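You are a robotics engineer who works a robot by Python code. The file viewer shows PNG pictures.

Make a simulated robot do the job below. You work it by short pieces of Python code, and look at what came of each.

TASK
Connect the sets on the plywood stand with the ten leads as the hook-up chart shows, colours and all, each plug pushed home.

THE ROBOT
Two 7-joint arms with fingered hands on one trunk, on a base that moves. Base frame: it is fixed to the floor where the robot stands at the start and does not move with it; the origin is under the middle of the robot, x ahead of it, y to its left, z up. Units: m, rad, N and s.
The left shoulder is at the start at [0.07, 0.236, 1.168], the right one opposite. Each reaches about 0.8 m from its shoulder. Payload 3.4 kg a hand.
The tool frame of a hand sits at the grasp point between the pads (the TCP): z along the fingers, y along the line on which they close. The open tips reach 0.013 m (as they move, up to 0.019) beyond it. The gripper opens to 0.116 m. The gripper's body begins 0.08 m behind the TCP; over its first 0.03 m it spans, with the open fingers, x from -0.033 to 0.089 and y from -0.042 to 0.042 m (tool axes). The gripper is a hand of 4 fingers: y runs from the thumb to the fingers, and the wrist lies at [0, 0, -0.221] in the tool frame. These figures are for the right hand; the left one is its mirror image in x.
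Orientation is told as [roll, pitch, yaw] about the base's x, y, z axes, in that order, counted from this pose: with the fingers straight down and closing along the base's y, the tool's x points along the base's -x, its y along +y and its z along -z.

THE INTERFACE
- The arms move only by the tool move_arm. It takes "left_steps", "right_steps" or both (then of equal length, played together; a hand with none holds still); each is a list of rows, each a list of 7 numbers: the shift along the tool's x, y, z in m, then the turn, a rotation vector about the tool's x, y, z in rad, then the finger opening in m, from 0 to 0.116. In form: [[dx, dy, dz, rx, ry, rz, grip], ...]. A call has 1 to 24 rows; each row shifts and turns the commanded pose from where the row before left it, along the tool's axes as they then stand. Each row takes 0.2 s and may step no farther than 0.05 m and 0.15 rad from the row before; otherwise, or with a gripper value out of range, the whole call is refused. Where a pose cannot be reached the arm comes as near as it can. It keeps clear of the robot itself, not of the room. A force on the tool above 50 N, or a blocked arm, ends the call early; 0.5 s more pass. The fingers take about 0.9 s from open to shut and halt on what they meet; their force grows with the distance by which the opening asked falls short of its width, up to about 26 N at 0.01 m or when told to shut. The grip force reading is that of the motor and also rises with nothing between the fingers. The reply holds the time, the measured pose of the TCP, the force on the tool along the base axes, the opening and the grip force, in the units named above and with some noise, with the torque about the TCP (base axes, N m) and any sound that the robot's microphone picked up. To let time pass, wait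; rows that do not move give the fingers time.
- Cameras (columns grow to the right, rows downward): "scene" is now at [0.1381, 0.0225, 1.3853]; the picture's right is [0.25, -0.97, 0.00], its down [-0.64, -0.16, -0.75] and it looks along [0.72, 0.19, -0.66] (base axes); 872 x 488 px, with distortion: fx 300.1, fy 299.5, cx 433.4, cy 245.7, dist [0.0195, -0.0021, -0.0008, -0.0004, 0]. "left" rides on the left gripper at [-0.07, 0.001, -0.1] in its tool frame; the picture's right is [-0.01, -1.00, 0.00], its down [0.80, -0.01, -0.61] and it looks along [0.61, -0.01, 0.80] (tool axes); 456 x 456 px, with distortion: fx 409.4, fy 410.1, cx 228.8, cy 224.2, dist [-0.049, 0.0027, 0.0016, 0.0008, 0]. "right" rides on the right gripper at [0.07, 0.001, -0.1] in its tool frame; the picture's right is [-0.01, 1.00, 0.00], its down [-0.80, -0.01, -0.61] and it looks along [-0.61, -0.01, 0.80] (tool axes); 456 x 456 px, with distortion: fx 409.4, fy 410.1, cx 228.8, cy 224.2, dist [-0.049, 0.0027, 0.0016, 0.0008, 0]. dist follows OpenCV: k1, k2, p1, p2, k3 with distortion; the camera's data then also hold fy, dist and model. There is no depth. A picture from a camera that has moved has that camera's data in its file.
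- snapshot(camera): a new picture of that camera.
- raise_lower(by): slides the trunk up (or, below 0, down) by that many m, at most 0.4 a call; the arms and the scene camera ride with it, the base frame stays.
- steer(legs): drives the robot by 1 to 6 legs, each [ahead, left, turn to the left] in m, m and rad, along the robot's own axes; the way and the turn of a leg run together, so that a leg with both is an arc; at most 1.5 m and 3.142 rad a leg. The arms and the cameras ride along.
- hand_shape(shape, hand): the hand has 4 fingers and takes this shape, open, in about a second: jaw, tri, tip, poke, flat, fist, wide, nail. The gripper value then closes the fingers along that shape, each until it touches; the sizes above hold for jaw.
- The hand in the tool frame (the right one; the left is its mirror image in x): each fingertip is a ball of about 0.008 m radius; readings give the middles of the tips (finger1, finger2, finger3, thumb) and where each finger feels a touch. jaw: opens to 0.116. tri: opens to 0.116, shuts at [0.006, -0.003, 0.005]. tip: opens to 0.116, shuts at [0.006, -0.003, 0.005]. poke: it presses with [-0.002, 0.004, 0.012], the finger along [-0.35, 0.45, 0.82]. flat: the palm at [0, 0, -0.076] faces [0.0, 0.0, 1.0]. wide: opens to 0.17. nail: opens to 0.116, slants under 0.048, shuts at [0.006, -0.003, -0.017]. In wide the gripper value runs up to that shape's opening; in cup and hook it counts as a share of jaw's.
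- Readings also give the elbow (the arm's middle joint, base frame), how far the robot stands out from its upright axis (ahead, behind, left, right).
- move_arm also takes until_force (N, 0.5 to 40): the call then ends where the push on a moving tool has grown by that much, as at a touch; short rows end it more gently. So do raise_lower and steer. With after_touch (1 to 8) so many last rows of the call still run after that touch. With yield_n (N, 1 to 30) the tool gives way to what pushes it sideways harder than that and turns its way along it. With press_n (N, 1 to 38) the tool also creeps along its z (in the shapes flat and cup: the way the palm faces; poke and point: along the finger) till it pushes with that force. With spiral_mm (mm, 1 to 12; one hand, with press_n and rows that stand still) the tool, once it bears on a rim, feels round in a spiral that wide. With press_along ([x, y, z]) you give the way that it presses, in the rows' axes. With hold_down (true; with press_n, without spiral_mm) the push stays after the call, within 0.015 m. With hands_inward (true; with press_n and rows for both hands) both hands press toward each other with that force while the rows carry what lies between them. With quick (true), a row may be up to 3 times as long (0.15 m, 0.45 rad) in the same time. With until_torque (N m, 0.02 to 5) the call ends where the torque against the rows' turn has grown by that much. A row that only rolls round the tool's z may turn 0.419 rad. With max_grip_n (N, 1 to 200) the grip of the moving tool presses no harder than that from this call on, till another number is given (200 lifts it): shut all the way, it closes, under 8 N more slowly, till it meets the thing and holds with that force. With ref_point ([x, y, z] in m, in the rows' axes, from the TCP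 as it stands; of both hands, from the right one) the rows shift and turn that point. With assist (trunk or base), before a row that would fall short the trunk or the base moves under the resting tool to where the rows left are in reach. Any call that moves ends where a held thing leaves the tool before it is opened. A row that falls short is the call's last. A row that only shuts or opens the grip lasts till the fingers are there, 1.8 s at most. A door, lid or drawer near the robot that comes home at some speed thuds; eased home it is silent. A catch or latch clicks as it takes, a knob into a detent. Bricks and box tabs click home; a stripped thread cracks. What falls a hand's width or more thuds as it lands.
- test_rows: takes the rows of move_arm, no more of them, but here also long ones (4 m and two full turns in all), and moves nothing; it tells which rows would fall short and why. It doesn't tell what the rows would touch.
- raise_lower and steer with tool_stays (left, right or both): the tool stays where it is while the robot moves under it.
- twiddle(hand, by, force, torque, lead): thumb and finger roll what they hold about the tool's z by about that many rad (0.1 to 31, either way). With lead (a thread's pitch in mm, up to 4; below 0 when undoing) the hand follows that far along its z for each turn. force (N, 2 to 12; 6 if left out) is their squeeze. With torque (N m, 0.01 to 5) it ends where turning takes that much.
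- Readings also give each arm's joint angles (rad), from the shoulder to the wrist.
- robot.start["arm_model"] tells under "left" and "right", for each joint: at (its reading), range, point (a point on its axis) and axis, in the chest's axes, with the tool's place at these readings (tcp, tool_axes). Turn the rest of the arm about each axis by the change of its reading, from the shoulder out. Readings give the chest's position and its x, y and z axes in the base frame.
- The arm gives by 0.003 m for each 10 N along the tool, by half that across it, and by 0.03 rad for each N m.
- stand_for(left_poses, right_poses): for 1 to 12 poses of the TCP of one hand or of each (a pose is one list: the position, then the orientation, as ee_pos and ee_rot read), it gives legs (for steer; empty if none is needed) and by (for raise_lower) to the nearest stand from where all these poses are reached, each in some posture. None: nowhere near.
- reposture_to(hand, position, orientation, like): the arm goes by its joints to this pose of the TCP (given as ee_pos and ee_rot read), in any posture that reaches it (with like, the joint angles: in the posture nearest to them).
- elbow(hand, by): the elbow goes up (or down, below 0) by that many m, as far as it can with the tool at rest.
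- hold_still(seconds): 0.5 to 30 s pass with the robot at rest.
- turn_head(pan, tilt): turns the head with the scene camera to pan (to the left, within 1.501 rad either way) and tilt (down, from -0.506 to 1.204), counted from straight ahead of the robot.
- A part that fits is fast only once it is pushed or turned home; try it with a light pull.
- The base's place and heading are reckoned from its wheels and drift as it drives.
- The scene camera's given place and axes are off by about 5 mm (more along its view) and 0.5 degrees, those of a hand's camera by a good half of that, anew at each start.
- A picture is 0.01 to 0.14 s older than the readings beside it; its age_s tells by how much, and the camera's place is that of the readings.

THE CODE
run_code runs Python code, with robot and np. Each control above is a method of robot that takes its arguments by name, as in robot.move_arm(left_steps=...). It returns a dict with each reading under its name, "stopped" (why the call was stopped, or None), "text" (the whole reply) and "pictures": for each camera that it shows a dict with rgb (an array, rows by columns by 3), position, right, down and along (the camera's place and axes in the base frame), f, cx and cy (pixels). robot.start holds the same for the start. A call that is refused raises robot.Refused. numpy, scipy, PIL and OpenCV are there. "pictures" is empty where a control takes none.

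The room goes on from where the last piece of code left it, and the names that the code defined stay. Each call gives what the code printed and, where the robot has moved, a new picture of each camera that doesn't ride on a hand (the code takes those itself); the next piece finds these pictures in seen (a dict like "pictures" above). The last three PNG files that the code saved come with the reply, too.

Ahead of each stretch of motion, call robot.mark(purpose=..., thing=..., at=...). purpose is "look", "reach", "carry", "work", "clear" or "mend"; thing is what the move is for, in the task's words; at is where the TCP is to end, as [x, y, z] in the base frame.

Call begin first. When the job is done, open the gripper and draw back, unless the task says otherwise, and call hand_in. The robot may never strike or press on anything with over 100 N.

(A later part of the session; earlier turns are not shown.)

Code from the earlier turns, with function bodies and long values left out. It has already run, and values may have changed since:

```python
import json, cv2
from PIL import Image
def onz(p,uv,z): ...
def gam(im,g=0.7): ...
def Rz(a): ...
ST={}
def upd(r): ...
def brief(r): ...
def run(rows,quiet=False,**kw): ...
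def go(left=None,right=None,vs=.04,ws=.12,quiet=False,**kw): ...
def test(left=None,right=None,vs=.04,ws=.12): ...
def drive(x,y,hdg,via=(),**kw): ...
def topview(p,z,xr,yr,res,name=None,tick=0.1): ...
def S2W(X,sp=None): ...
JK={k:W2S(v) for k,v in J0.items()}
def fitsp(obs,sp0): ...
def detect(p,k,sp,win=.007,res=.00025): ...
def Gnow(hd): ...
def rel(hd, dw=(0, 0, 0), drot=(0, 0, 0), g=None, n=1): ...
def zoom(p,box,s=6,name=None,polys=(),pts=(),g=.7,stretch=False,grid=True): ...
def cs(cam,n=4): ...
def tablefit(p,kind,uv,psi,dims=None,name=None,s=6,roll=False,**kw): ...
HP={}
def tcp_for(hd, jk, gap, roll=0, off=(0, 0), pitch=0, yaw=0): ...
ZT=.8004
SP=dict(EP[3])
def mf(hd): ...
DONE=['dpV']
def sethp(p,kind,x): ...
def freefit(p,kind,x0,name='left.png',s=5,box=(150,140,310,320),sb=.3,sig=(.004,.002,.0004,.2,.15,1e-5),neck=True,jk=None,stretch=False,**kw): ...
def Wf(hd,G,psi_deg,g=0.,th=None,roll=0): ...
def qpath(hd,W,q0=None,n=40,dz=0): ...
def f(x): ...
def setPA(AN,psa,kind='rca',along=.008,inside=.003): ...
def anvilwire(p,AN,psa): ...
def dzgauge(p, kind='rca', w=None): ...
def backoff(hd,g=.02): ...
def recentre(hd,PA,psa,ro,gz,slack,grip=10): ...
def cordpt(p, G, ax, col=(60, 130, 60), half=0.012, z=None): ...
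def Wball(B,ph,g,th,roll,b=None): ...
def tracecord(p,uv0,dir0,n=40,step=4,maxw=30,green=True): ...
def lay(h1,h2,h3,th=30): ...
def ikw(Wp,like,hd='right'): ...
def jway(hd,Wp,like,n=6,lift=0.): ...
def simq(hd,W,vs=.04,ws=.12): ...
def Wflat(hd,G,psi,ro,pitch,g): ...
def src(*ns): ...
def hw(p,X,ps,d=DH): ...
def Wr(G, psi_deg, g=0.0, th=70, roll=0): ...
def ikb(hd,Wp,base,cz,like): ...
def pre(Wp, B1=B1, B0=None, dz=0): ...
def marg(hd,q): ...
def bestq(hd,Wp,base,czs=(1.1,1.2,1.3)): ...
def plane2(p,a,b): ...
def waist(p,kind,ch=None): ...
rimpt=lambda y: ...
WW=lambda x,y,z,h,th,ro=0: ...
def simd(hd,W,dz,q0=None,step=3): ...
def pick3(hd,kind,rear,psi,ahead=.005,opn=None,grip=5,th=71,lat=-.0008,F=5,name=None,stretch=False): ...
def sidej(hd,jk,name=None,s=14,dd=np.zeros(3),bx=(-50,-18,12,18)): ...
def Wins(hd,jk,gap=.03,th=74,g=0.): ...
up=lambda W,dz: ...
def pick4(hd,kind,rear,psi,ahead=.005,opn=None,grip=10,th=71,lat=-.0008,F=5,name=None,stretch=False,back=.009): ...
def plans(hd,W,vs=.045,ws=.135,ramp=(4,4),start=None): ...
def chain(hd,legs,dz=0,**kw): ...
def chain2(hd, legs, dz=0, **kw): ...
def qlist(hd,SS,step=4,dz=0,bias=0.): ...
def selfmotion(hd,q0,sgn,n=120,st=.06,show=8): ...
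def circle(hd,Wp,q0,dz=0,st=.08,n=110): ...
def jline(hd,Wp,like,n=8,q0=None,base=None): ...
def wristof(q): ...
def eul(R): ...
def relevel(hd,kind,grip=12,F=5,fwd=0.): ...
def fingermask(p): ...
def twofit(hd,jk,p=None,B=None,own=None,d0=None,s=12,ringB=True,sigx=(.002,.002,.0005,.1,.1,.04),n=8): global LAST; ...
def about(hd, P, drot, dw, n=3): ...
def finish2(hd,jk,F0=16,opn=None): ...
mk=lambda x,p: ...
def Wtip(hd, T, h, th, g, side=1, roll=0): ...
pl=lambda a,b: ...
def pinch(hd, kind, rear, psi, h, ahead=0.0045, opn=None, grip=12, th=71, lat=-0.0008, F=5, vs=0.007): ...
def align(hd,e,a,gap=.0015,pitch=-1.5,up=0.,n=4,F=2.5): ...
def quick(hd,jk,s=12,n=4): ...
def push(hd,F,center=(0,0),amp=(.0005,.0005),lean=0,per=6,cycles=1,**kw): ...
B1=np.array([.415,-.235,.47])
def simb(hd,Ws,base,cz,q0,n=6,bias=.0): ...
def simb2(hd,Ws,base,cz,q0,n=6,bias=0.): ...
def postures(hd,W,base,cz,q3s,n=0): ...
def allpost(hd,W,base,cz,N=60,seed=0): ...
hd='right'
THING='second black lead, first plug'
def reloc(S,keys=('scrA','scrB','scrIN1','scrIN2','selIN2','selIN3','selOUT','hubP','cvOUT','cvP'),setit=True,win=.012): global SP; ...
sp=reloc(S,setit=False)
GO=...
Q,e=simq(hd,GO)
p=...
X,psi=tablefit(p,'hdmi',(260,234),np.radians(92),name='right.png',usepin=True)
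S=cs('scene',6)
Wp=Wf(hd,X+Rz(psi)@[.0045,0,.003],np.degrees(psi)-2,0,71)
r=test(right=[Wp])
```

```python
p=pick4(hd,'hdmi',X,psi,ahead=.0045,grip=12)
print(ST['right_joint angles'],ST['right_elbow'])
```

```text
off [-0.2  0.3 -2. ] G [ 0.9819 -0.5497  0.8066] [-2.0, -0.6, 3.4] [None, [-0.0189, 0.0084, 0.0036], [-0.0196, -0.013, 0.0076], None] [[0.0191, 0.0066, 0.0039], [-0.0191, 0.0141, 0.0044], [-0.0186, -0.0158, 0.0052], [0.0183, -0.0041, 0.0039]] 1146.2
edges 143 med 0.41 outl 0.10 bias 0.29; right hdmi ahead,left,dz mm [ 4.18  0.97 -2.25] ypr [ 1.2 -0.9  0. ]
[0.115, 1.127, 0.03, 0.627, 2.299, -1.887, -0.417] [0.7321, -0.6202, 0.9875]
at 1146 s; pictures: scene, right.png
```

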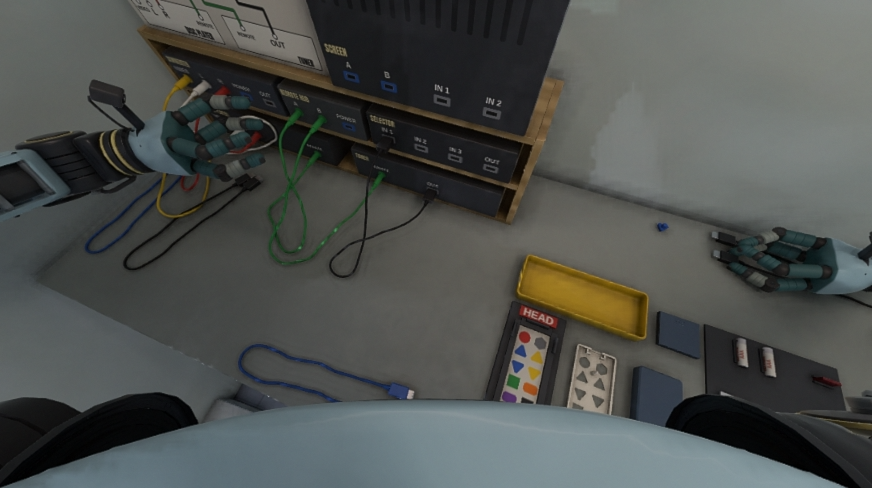

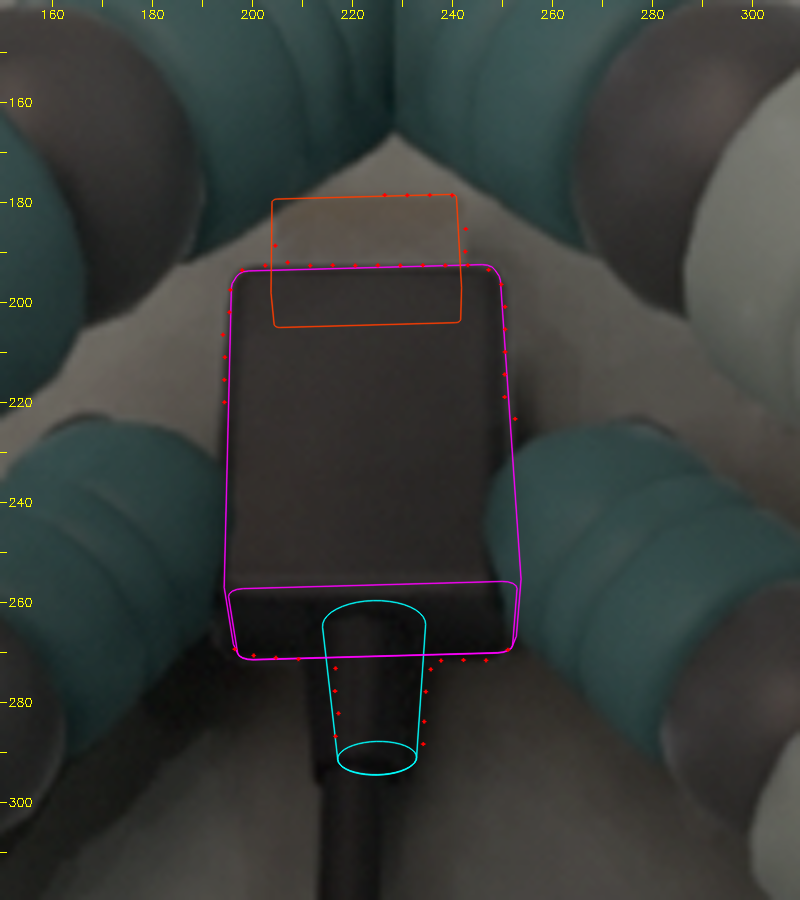

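```python
D1=[WW(.90,-.485,1.135,96,88),WW(.80,-.35,1.15,106,100),WW(.775,-.18,1.15,102,102),WW(.772,-.03,1.15,95,102)]
D2=[WW(.77,.12,1.15,88,102)]
legs,SS=chain2(hd,[(D1,(2,2)),(D2,(1,1))],.32);qlist(hd,SS,3,.32)
```

```text
[16, 5] every row is in reach
0 [ 0.98 -0.55  1.13] [ 0.13  1.12  0.02  0.62  2.29 -1.88 -0.41] 0.0001 elb [ 0.73 -0.62  1.31] wr [ 0.99 -0.76  1.22]
3 [ 0.91 -0.5   1.13] [-0.44  1.02  0.34  1.08  2.58 -1.78 -0.38] 0.0000 elb [ 0.66 -0.65  1.29] wr [ 0.93 -0.72  1.17]
6 [ 0.82 -0.4   1.15] [-0.68  0.82  0.4   1.57  2.62 -1.65 -0.36] 0.0000 elb [ 0.6  -0.65  1.27] wr [ 0.87 -0.62  1.14]
9 [ 0.79 -0.28  1.15] [-0.6   0.71  0.17  1.82  2.54 -1.39 -0.34] 0.0000 elb [ 0.58 -0.62  1.24] wr [ 0.84 -0.5   1.13]
12 [ 0.77 -0.16  1.15] [-0.38  0.56 -0.14  1.91  2.36 -1.06 -0.3 ] 0.0000 elb [ 0.59 -0.57  1.19] wr [ 0.82 -0.38  1.12]
15 [ 0.77 -0.04  1.15] [-0.17  0.36 -0.4   1.83  2.17 -0.77 -0.27] 0.0000 elb [ 0.61 -0.5   1.16] wr [ 0.79 -0.26  1.12]
18 [0.77 0.03 1.15] [-0.05  0.21 -0.52  1.72  2.08 -0.64 -0.29] 0.0000 elb [ 0.61 -0.45  1.15] wr [ 0.78 -0.2   1.12]
21 [0.77 0.12 1.15] [ 0.09 -0.06 -0.59  1.46  2.02 -0.52 -0.39] 0.0000 elb [ 0.61 -0.37  1.15] wr [ 0.76 -0.1   1.12]
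at 1146 s; pictures: scene
```

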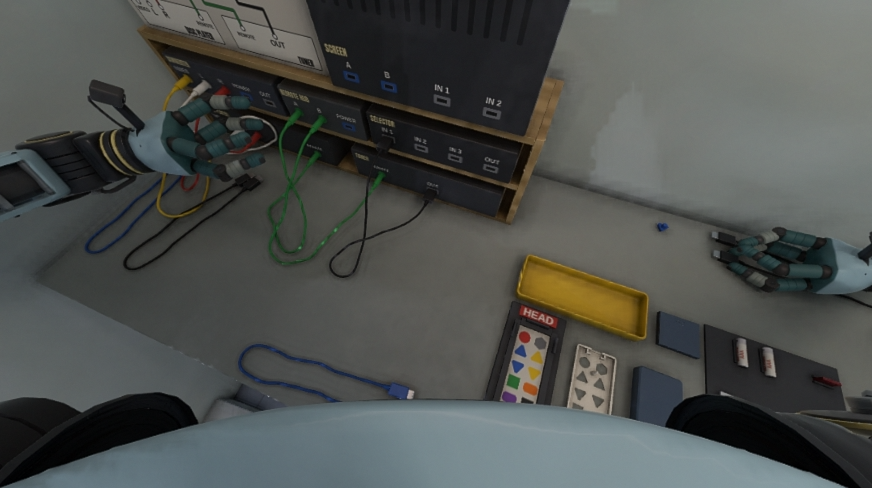

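```python
robot.mark(purpose='carry',thing=THING,at=D2[-1][0].tolist())
r=run({hd:rel(hd,[0,0,.008],n=1)},max_grip_n=24,quiet=True)
r=upd(robot.raise_lower(by=.315));print(r['stopped'],ST['chest position'])
S0=cs('scene',1)
rows,_=plans(hd,D1,vs=.04,ramp=(2,2));r=run({hd:rows})
S=cs('scene',2);p=cs(hd,1)
a=topview(S0,ZT+.004,(.68,1.10),(-.75,.05),.001);b=topview(S,ZT+.004,(.68,1.10),(-.75,.05),.001);Image.fromarray(np.vstack([a,b])).save('a.png')
x=freefit(p,'hdmi',HP[hd]['f'],sig=(.003,.002,.0005,.1,.2,.03),name='right.png',usepin=True,neck=False)
B=cs('left',2);zoom(B,(0,0,456,456),2,'left.png')
```

```text
None [0.4192, -0.2372, 1.4172]
t=1156.4 stopped=None
 l p=[0.7225, 0.2192, 1.3058] e=[-2.859, -1.568, 2.048] F=[1.4, 0.2, -0.3] gap=0.0591 gf=0.0 elb=[0.3108, 0.2727, 1.4304] q=[2.13, 1.4, -2.54, 1.64, -2.87, -1.14, -0.47]
 r p=[0.7707, -0.039, 1.1711] e=[-3.139, 1.361, 1.662] F=[0.0, 0.5, 0.3] gap=0.0034 gf=24.7 elb=[0.6007, -0.4932, 1.154] q=[-0.18, 0.31, -0.38, 1.87, 2.08, -0.77, -0.22]
  >> right_touch: [-, [-0.0191, 0.0103, 0.0037], [-0.019, -0.0111, 0.0042], -] | right joints allow a turn about the tool's z of: [3.665, -2.793]
edges 138 med 0.15 outl 0.09 bias 0.32; right hdmi ahead,left,dz mm [ 4.87  1.1  -2.26] ypr [-1.4 -4.6 -0.6]
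at 1156 s; pictures: scene, a.png, right.png, left.png
```

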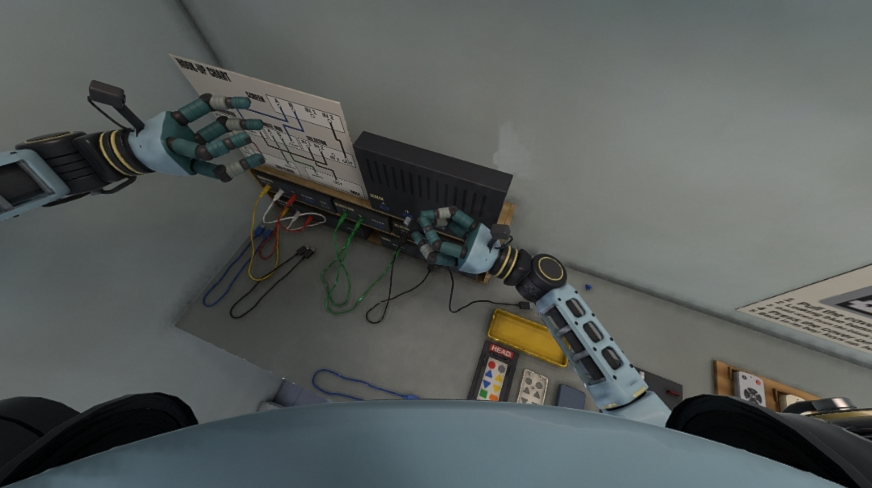

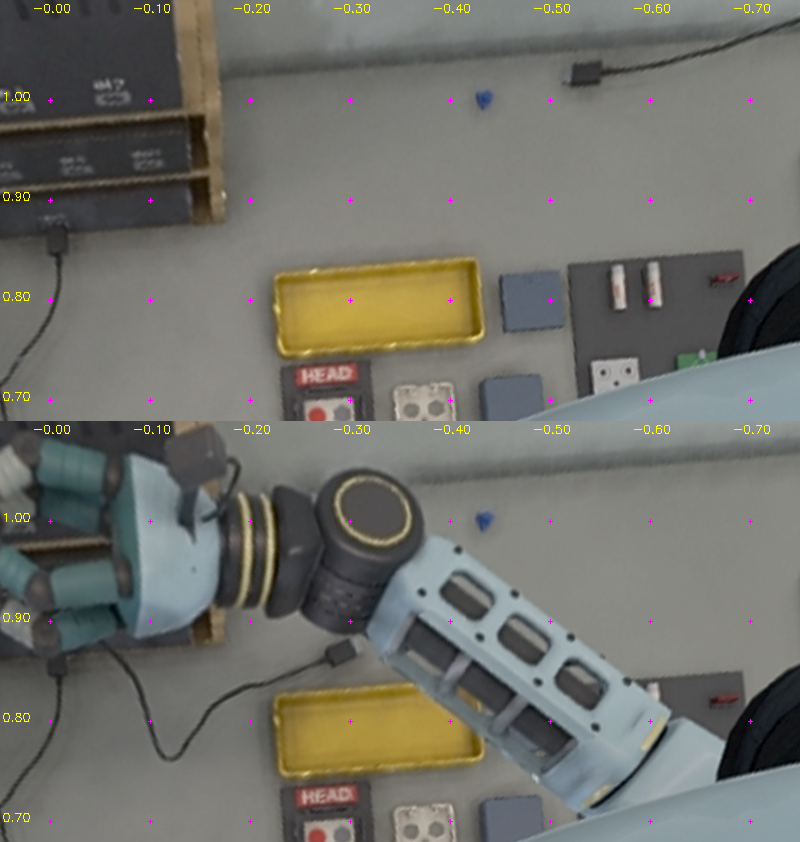

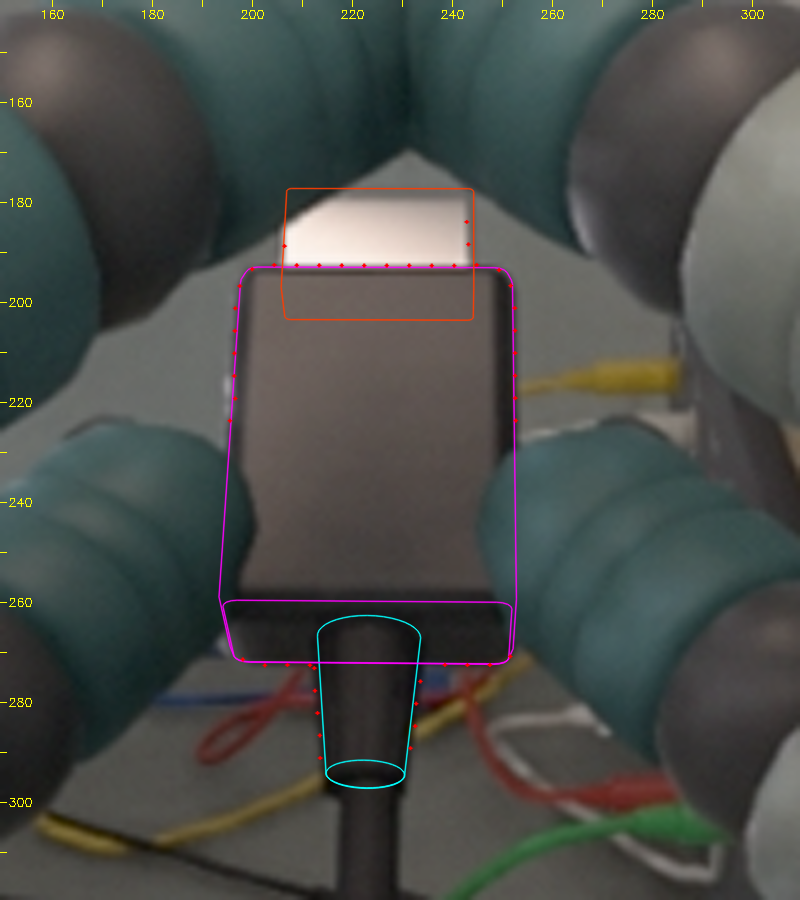

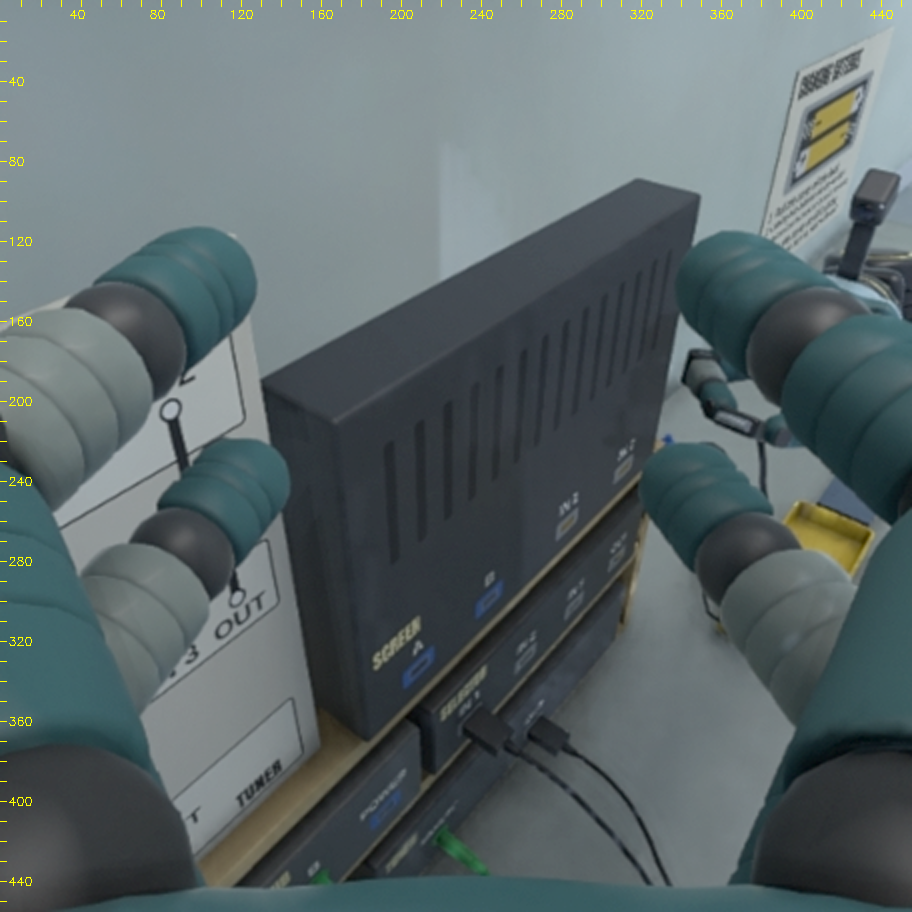

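```python
sethp(p,'hdmi',x)
B2=np.array([.25,-.20,.25])
rows,_=plans(hd,[WW(.775,.03,1.15,92,102),WW(.762,.085,1.15,90,102)],vs=.03,ramp=(1,1));r=run({hd:rows},quiet=True)
S0=cs('scene',1);a=topview(S0,ZT+.004,(.55,.95),(-.35,.15),.001)
robot.mark(purpose='carry',thing=THING,at=[.55,-.12,1.22])
r=drive(*B2);brief(r)
S=cs('scene',3);b=topview(S,ZT+.004,(.55,.95),(-.35,.15),.001);Image.fromarray(cv2.resize(np.hstack([a,b]),None,fx=1.3,fy=1.3)).save('a.png')
sp=reloc(S,setit=False)
```

```text
base [0.2413, -0.1993, 0.239] None
t=1160.6 stopped=None
 l p=[0.6438, 0.1774, 1.3059] e=[-2.271, -1.569, 1.233] F=[0.3, 0.3, -0.4] gap=0.0591 gf=0.2 elb=[0.2528, 0.3188, 1.4279] q=[2.13, 1.4, -2.54, 1.64, -2.87, -1.14, -0.47]
 r p=[0.6536, 0.0264, 1.1673] e=[-3.116, 1.357, 1.375] F=[0.1, -0.2, -0.3] gap=0.0034 gf=24.2 elb=[0.3871, -0.4007, 1.1396] q=[-0.02, 0.03, -0.54, 1.62, 1.94, -0.59, -0.28]
  >> right_touch: [-, [-0.0193, 0.0097, 0.0047], [-0.019, -0.0107, 0.0038], -]
scrA 0.85 [-0.8 -2.5] | scrB 0.69 [-1.4 -2.6] | scrIN1 0.88 [-1.3 -2.8] | scrIN2 0.86 [-1.4 -2.8] | selIN2 0.82 [-1.3 -2.6] | selIN3 0.70 [-1.4 -2.9] | selOUT 0.75 [-1.7 -3.6] | cvOUT 0.78 [-1.1 -1.4] | cvP 0.68 [-0.6 -2.1] | 
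 {'x': np.float64(0.8382186185717959), 'y': np.float64(0.2428869878472325), 'yaw': np.float64(0.07891992991354148)} rms 0.06 shift at selOUT [-2.4 -2.1  0. ] at cvOUT [-1.2 -2.   0. ]
at 1161 s; pictures: scene, a.png
```

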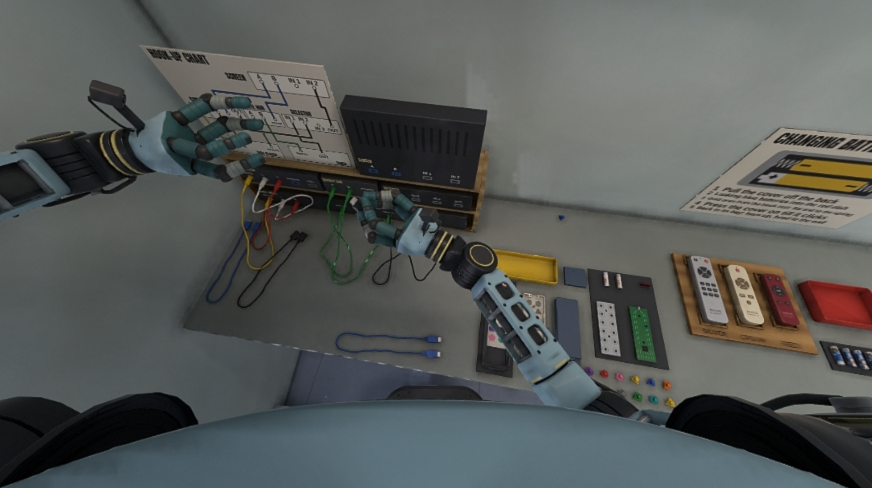

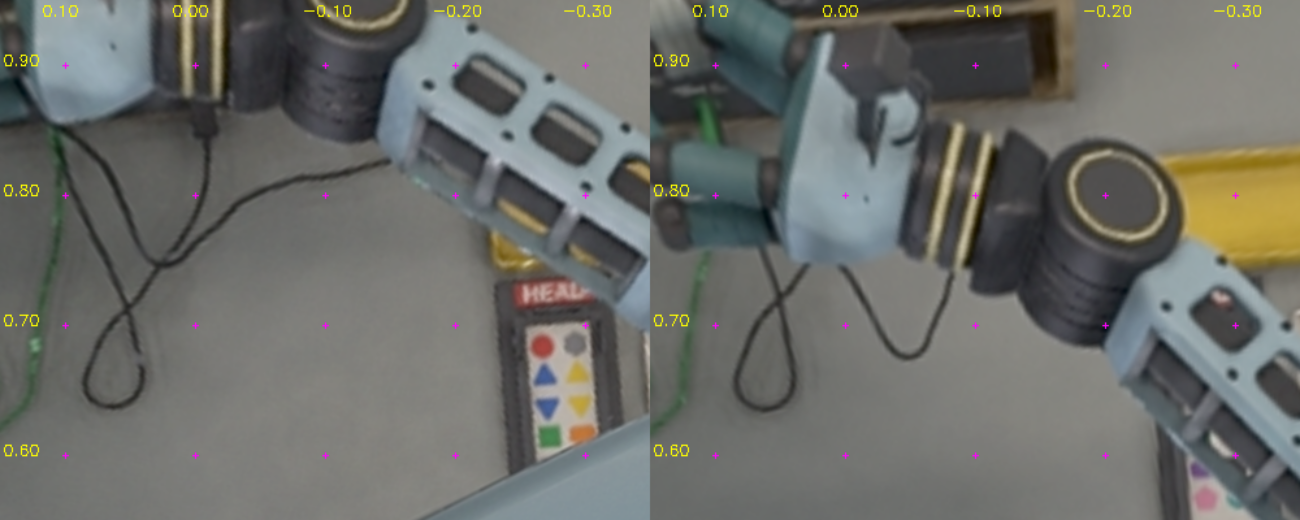

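```python
SP.update(sp)
E1=[WW(.595,-.05,1.17,88,102),WW(.545,-.125,1.20,100,102)]
E2=[WW(.54,-.07,1.12,88,92),WW(.57,-.01,1.07,66,80)]
legs,SS=chain(hd,[(E1,(1,1)),(E2,(1,1))],vs=.035);qlist(hd,SS,2)
r=run({hd:legs[0]})
S=cs('scene',2);topview(S,ZT+.004,(.45,.95),(-.35,.15),.0007,'a.png',tick=.05)
B=cs('left',2);zoom(B,(0,0,456,456),2,'left.png')
```

```text
[7, 8] every row is in reach
0 [0.65 0.04 1.15] [-0.01  0.02 -0.54  1.61  1.95 -0.59 -0.29] 0.0000 elb [ 0.39 -0.4   1.14] wr [ 0.6  -0.18  1.12]
2 [ 0.63 -0.    1.16] [-0.08  0.17 -0.52  1.77  1.97 -0.66 -0.2 ] 0.0000 elb [ 0.38 -0.44  1.14] wr [ 0.6  -0.23  1.13]
4 [ 0.59 -0.06  1.17] [-0.18  0.35 -0.46  1.95  2.03 -0.78 -0.14] 0.0000 elb [ 0.37 -0.49  1.16] wr [ 0.59 -0.28  1.14]
6 [ 0.55 -0.11  1.19] [-0.27  0.51 -0.36  2.09  2.14 -0.93 -0.09] 0.0000 elb [ 0.36 -0.54  1.18] wr [ 0.58 -0.33  1.17]
8 [ 0.54 -0.12  1.19] [-0.31  0.53 -0.36  2.11  2.13 -0.93 -0.1 ] 0.0000 elb [ 0.35 -0.55  1.18] wr [ 0.57 -0.34  1.16]
10 [ 0.54 -0.08  1.13] [-0.34  0.47 -0.48  2.07  1.95 -0.73 -0.12] 0.0000 elb [ 0.34 -0.53  1.17] wr [ 0.54 -0.31  1.14]
12 [ 0.54 -0.05  1.1 ] [-0.34  0.41 -0.62  2.04  1.69 -0.45 -0.01] 0.0001 elb [ 0.33 -0.52  1.17] wr [ 0.51 -0.27  1.13]
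14 [ 0.56 -0.02  1.07] [-0.34  0.24 -0.69  1.98  0.98 -0.28  0.53] 0.0000 elb [ 0.31 -0.47  1.16] wr [ 0.48 -0.22  1.13]
15 [ 0.57 -0.01  1.07] [-0.4   0.12 -0.64  1.96  0.85 -0.32  0.56] 0.0000 elb [ 0.29 -0.45  1.16] wr [ 0.48 -0.21  1.13]
t=1163.2 stopped=None
 l p=[0.6444, 0.1763, 1.3065] e=[-2.69, -1.57, 1.653] F=[0.0, -0.1, -0.3] gap=0.0591 gf=0.1 elb=[0.2522, 0.3206, 1.4311] q=[2.13, 1.4, -2.54, 1.64, -2.87, -1.14, -0.47]
 r p=[0.5477, -0.1315, 1.2166] e=[3.129, 1.364, 1.727] F=[-0.6, 0.4, 0.8] gap=0.0032 gf=23.8 elb=[0.3573, -0.5505, 1.1764] q=[-0.31, 0.53, -0.32, 2.13, 2.15, -0.98, -0.08]
  >> right_touch: [-, [-0.0188, 0.0103, 0.0045], [-0.0185, -0.0091, 0.0043], -] | right joints allow a turn about the tool's z of: [3.491, -3.142]
at 1164 s; pictures: scene, a.png, left.png
```

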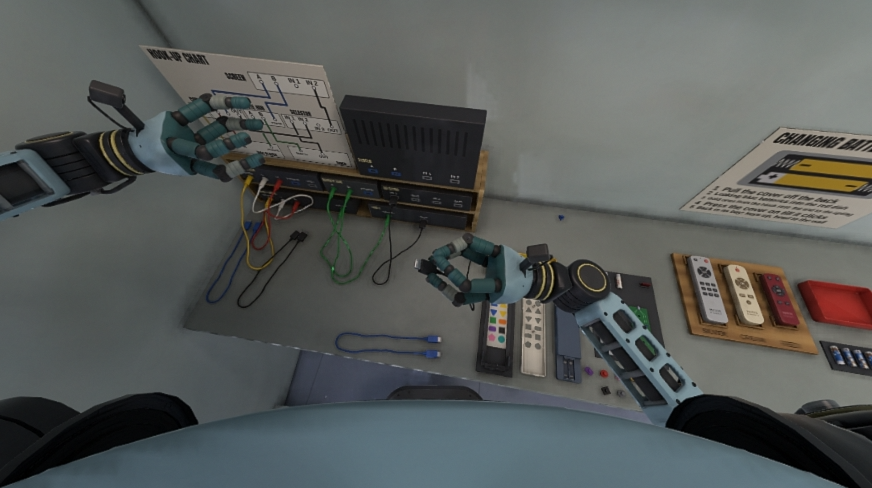

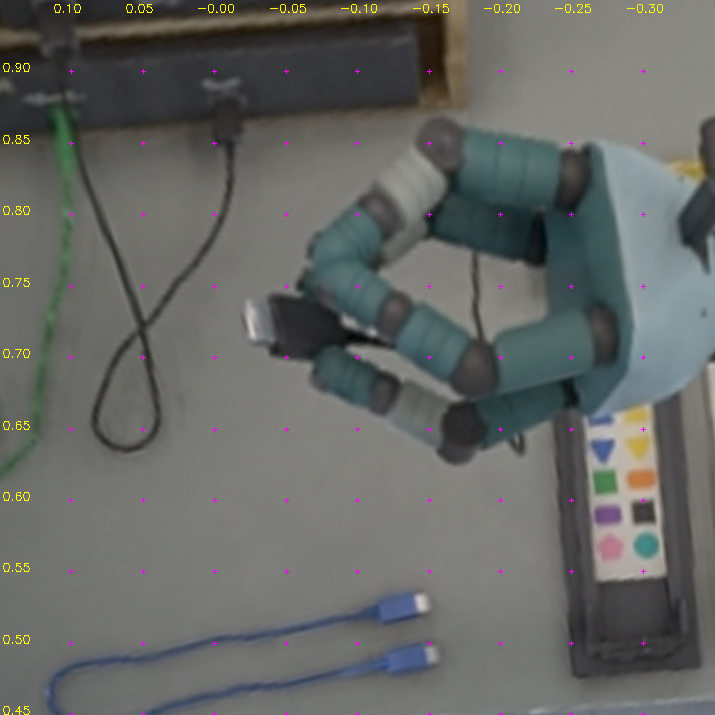

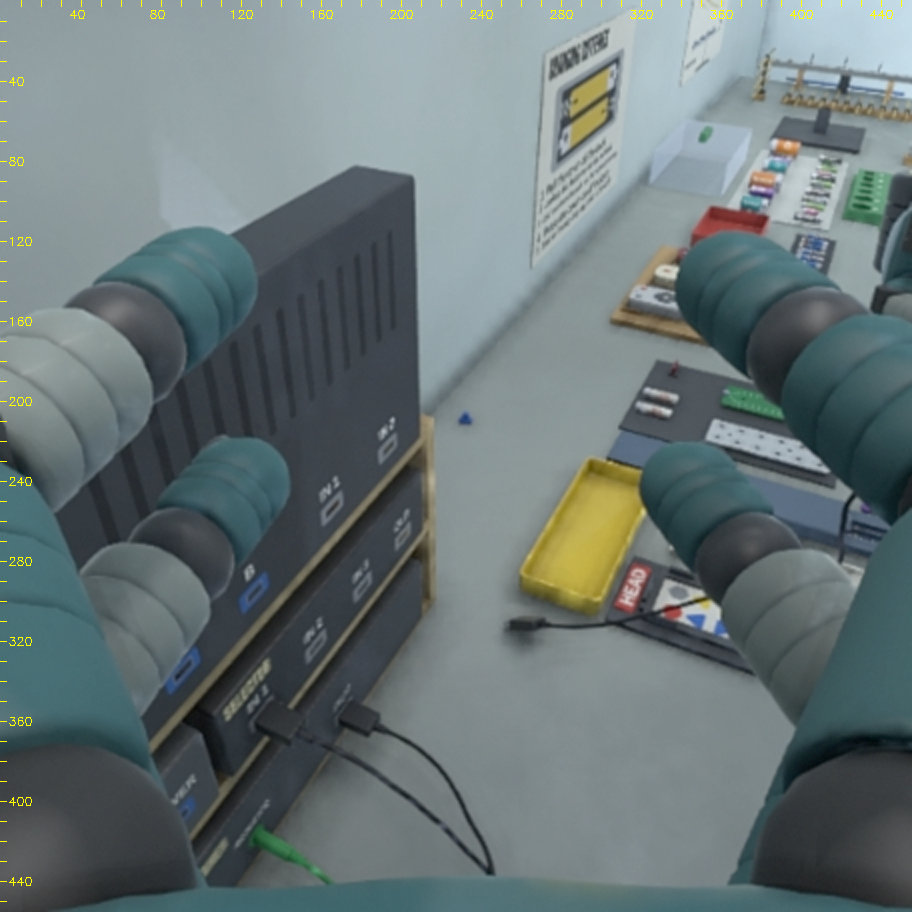

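```python
print(onz(B,(270,312),ZT+.007),onz(B,(255,312),ZT+.004))
E2=[WW(.52,-.075,1.215,96,102),WW(.515,-.04,1.20,92,100),WW(.53,-.02,1.12,82,90),WW(.57,.0,1.07,62,80)]
legs,SS=chain(hd,[(E2,(1,1))],vs=.03)
r=run({hd:legs[0]},quiet=True)
r=upd(robot.raise_lower(by=-.12));brief(r)
S=cs('scene',2);topview(S,ZT+.004,(.45,.95),(-.35,.15),.0007,'a.png',tick=.05)
p=cs(hd,1);x=freefit(p,'hdmi',HP[hd]['f'],sig=(.003,.002,.0005,.1,.2,.03),name='right.png',usepin=True,neck=False);sethp(p,'hdmi',x)
jk='selOUT';Pt=tcp_for(hd,jk,.005,off=(.002,.009),pitch=np.radians(-2))
WR=[WW(.68,-.03,.945,28,72),WW(.785,-.10,.948,8,69),(Pt[0],Pt[1],0.)]
SIDEL=Wf('left',[.75,.065,1.035],-62,.06,92)
r=test(right=WR,left=[SIDEL]);qpath('left',[SIDEL]);qpath('right',WR)
```

```text
[ 0.7773 -0.1934  0.8074] [ 0.8014 -0.1819  0.8044]
[10] every row is in reach
t=1169.2 stopped=None
 l p=[0.645, 0.1775, 1.1875] e=[-2.926, -1.57, 1.889] F=[0.0, 0.5, 1.3] gap=0.0591 gf=0.0 elb=[0.256, 0.3209, 1.3105] q=[2.13, 1.4, -2.54, 1.64, -2.87, -1.14, -0.47]
 r p=[0.5687, -0.0033, 0.9715] e=[-0.009, 1.393, -2.069] F=[0.0, 0.0, 0.0] gap=0.0032 gf=24.4 elb=[0.2573, -0.4215, 1.0452] q=[-0.5, -0.02, -0.6, 1.96, 0.78, -0.33, 0.47]
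  >> right_touch: [-, [-0.0186, 0.0094, 0.0039], [-0.0188, -0.0104, 0.0045], -]
edges 141 med 0.14 outl 0.06 bias 0.37; right hdmi ahead,left,dz mm [ 5.    0.97 -2.19] ypr [-1.1 -7.5 -0.4]
11 rows: every row is in reach
left fingertips at the last pose, as now bent (base frame): [[0.783, 0.085, 1.073], [0.783, 0.084, 1.035], [0.716, 0.049, 1.035], [0.716, 0.049, 1.073]]
right fingertips at the last pose, as now bent (base frame): [[0.848, -0.124, 0.982], [0.833, -0.132, 0.947], [0.831, -0.103, 0.947], [0.846, -0.114, 0.982]]
[0.64 0.18 1.19] [ 2.11  1.37 -2.54  1.63 -2.84 -1.14 -0.49] 0.0001 [0.26 0.32 1.31]
[0.72 0.1  1.09] [ 1.64  0.92 -2.4   1.38 -2.45 -1.16 -0.85] 0.0000 [0.38 0.29 1.29]
[0.75 0.07 1.05] [ 1.47  0.73 -2.33  1.17 -2.37 -1.19 -0.89] 0.0000 [0.42 0.26 1.25]
[ 0.57 -0.    0.97] [-0.49 -0.03 -0.6   1.95  0.78 -0.34  0.47] 0.0001 [ 0.26 -0.41  1.04]
[ 0.64 -0.01  0.96] [-0.59 -0.4  -0.49  1.86  0.08 -0.22  0.89] 0.0001 [ 0.23 -0.32  1.08]
[ 0.75 -0.07  0.97] [-0.27 -0.4  -0.44  1.72 -1.12 -0.51  2.27] 0.0000 [ 0.3  -0.31  1.05]
[ 0.84 -0.12  0.97] [ 0.02 -0.4  -0.27  1.55 -1.02 -0.65  2.28] 0.0000 [ 0.37 -0.29  1.05]
at 1170 s; pictures: scene, a.png, right.png
```

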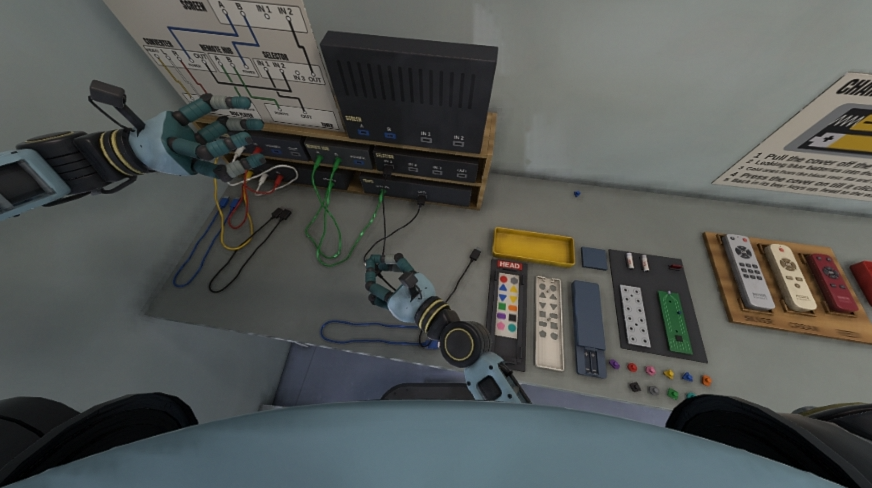

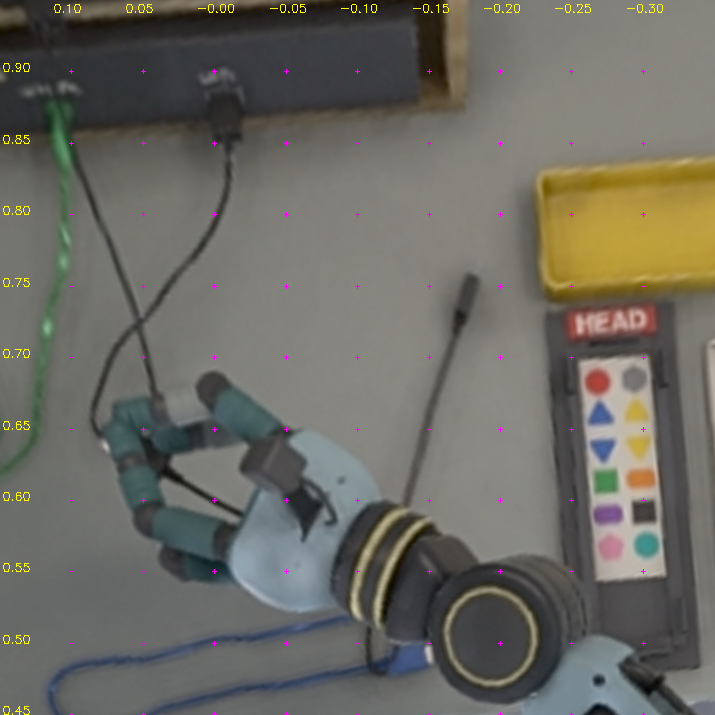

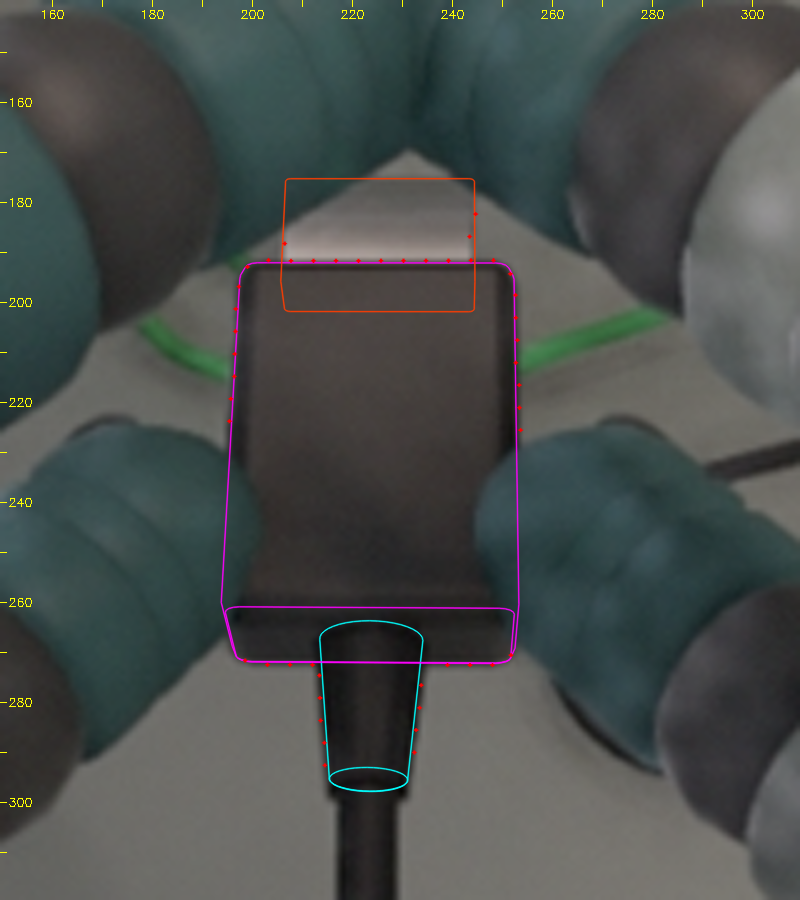

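```python
S=cs('scene',3);Image.fromarray(S['rgb']).resize((1744,976)).save('s.png')
p=cs('right',3);Image.fromarray(gam(p['rgb'].astype(float),.7)).resize((912,912)).save('right.png')
topview(S,ZT,(.38,.95),(-.45,.6),.0008,'a.png')
print(Gnow('right'),[np.round(w[0],3) for w in WR],SIDEL[0])
```

```text
[ 0.5685 -0.0015  0.9508] [array([ 0.682, -0.029,  0.964]), array([ 0.788, -0.1  ,  0.967]), array([ 0.836, -0.116,  0.966])] [0.7478 0.0691 1.0538]
at 1170 s; pictures: s.png, right.png, a.png
```

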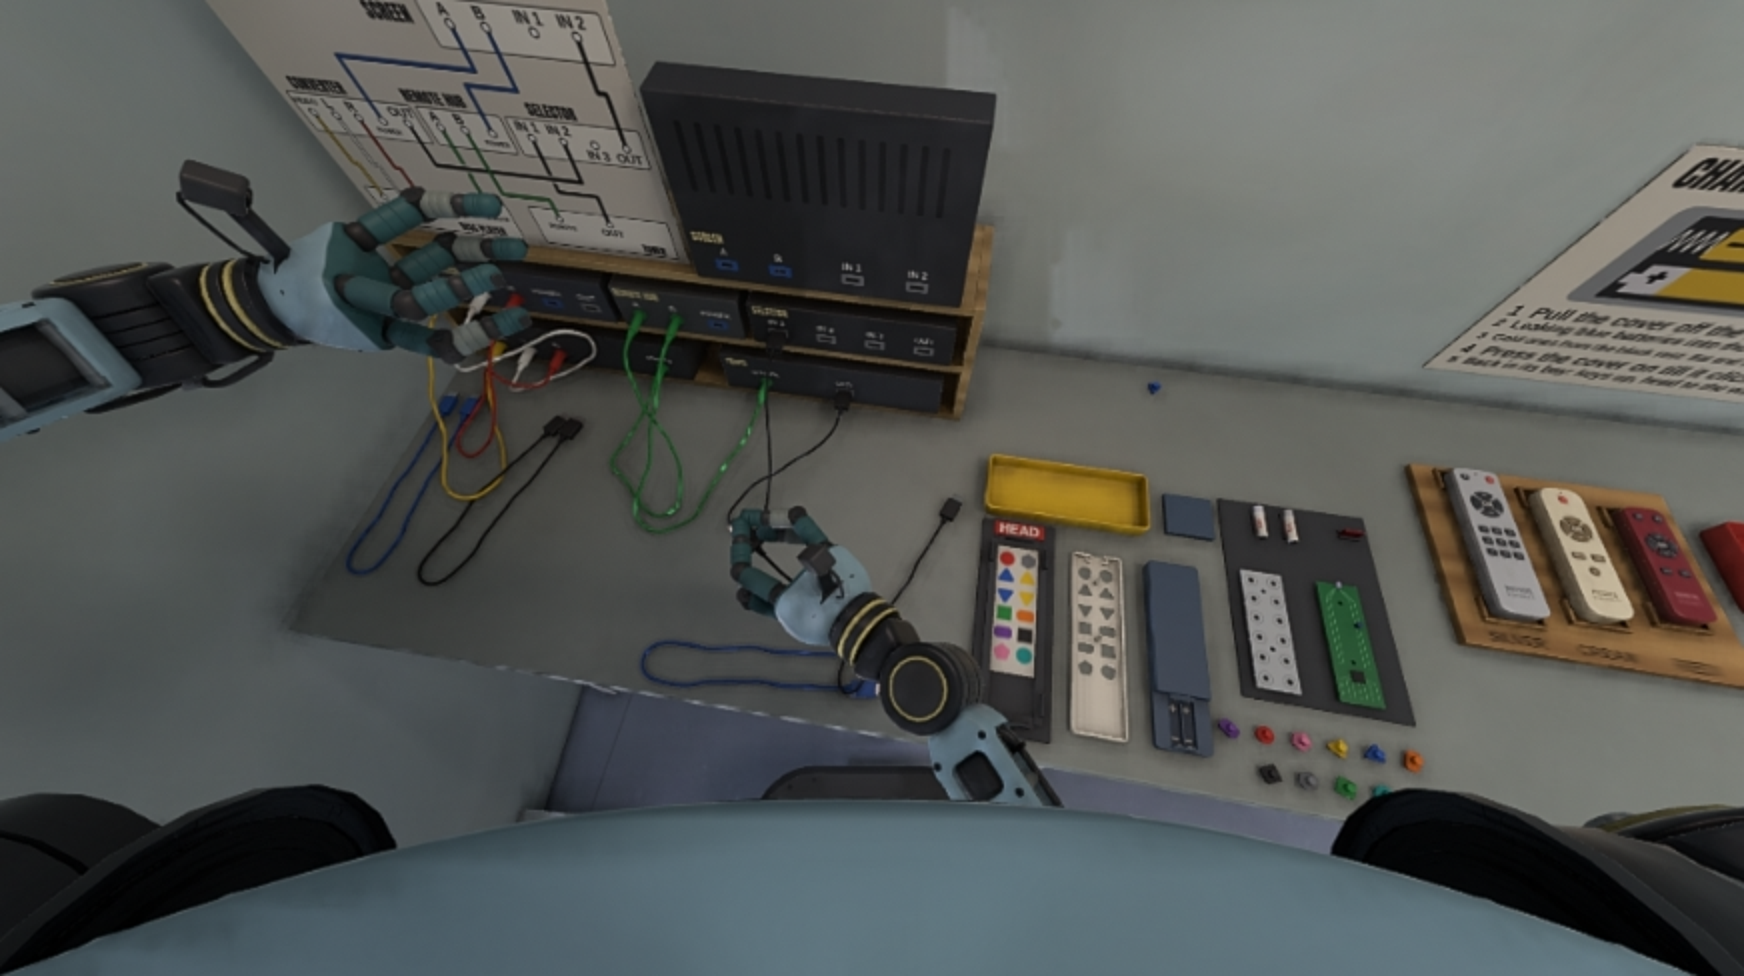

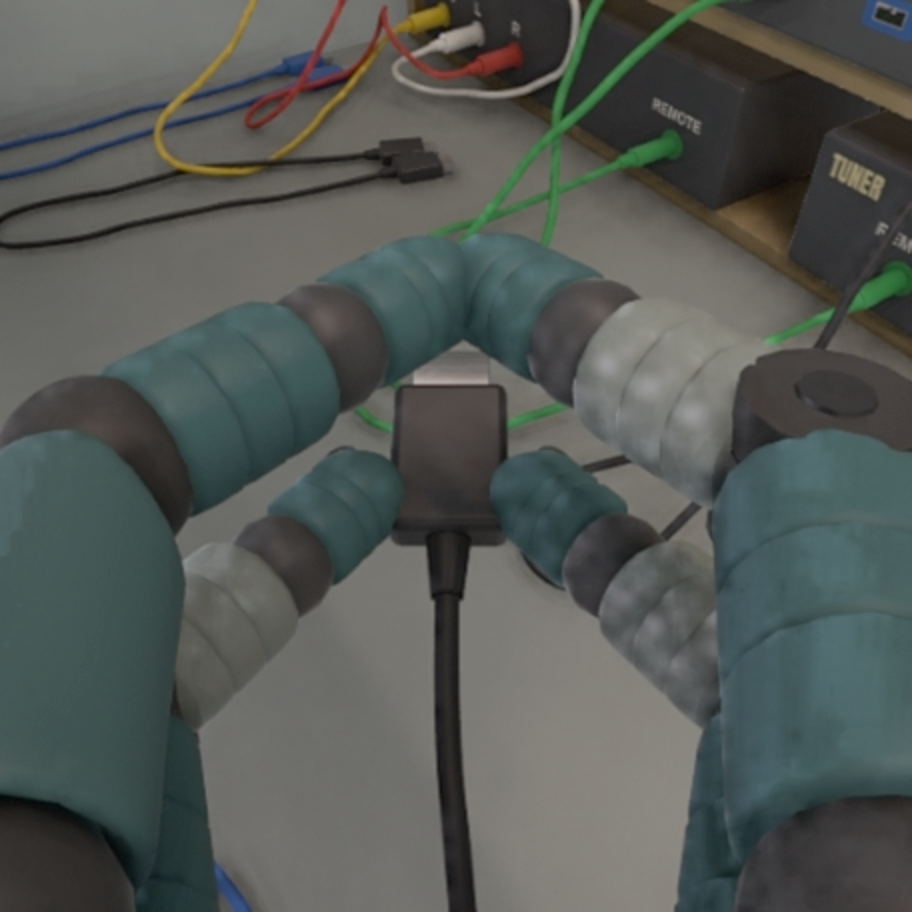

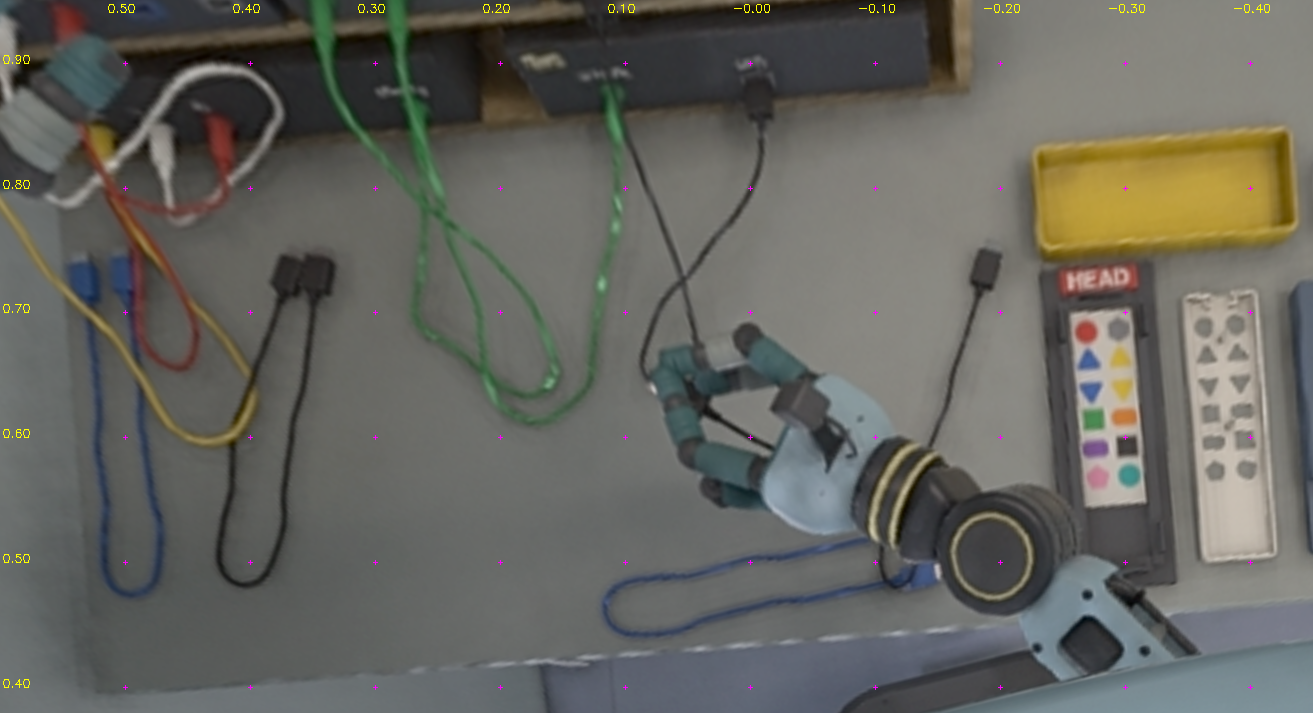

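```python
robot.mark(purpose='carry',thing='second black lead, first plug to selector OUT',at=WR[-1][0].tolist())
r=go(right=WR,left=[SIDEL])
p=cs('right',3)
x=freefit(p,'hdmi',HP['right']['f'],name='right.png',jk='selOUT',usepin=True,stretch=True)
B=cs('left',3);Image.fromarray(gam(B['rgb'].astype(float),.7)).resize((912,912)).save('left.png')
```

```text
t=1173.8 stopped=None
 l p=[0.7464, 0.0698, 1.0527] e=[-3.138, -1.537, 2.058] F=[0.0, 0.3, -0.2] gap=0.0592 gf=0.0 elb=[0.4075, 0.2679, 1.2447] q=[1.4, 0.79, -2.18, 1.2, -2.49, -1.14, -0.85]
 r p=[0.8375, -0.1172, 0.9669] e=[-0.037, 1.162, -3.076] F=[-0.1, -0.7, -1.1] gap=0.0031 gf=24.2 elb=[0.4103, -0.3482, 1.0315] q=[0.11, -0.14, -0.5, 1.58, -0.89, -0.85, 2.49]
  >> right_touch: [-, [-0.0191, 0.0103, 0.0044], [-0.0194, -0.0101, 0.0044], -] | left joints allow a turn about the tool's z of: [2.269, -3.84] | right joints allow a turn about the tool's z of: [0.0, -6.283]
neck 2.875 -0.210; edges 143 med 0.37 outl 0.06 bias 0.10; right hdmi ahead,left,dz mm [ 4.97  1.09 -2.35] ypr [ -1.  -10.9  -0.4]
at 1175 s; pictures: scene, right.png, left.png
```

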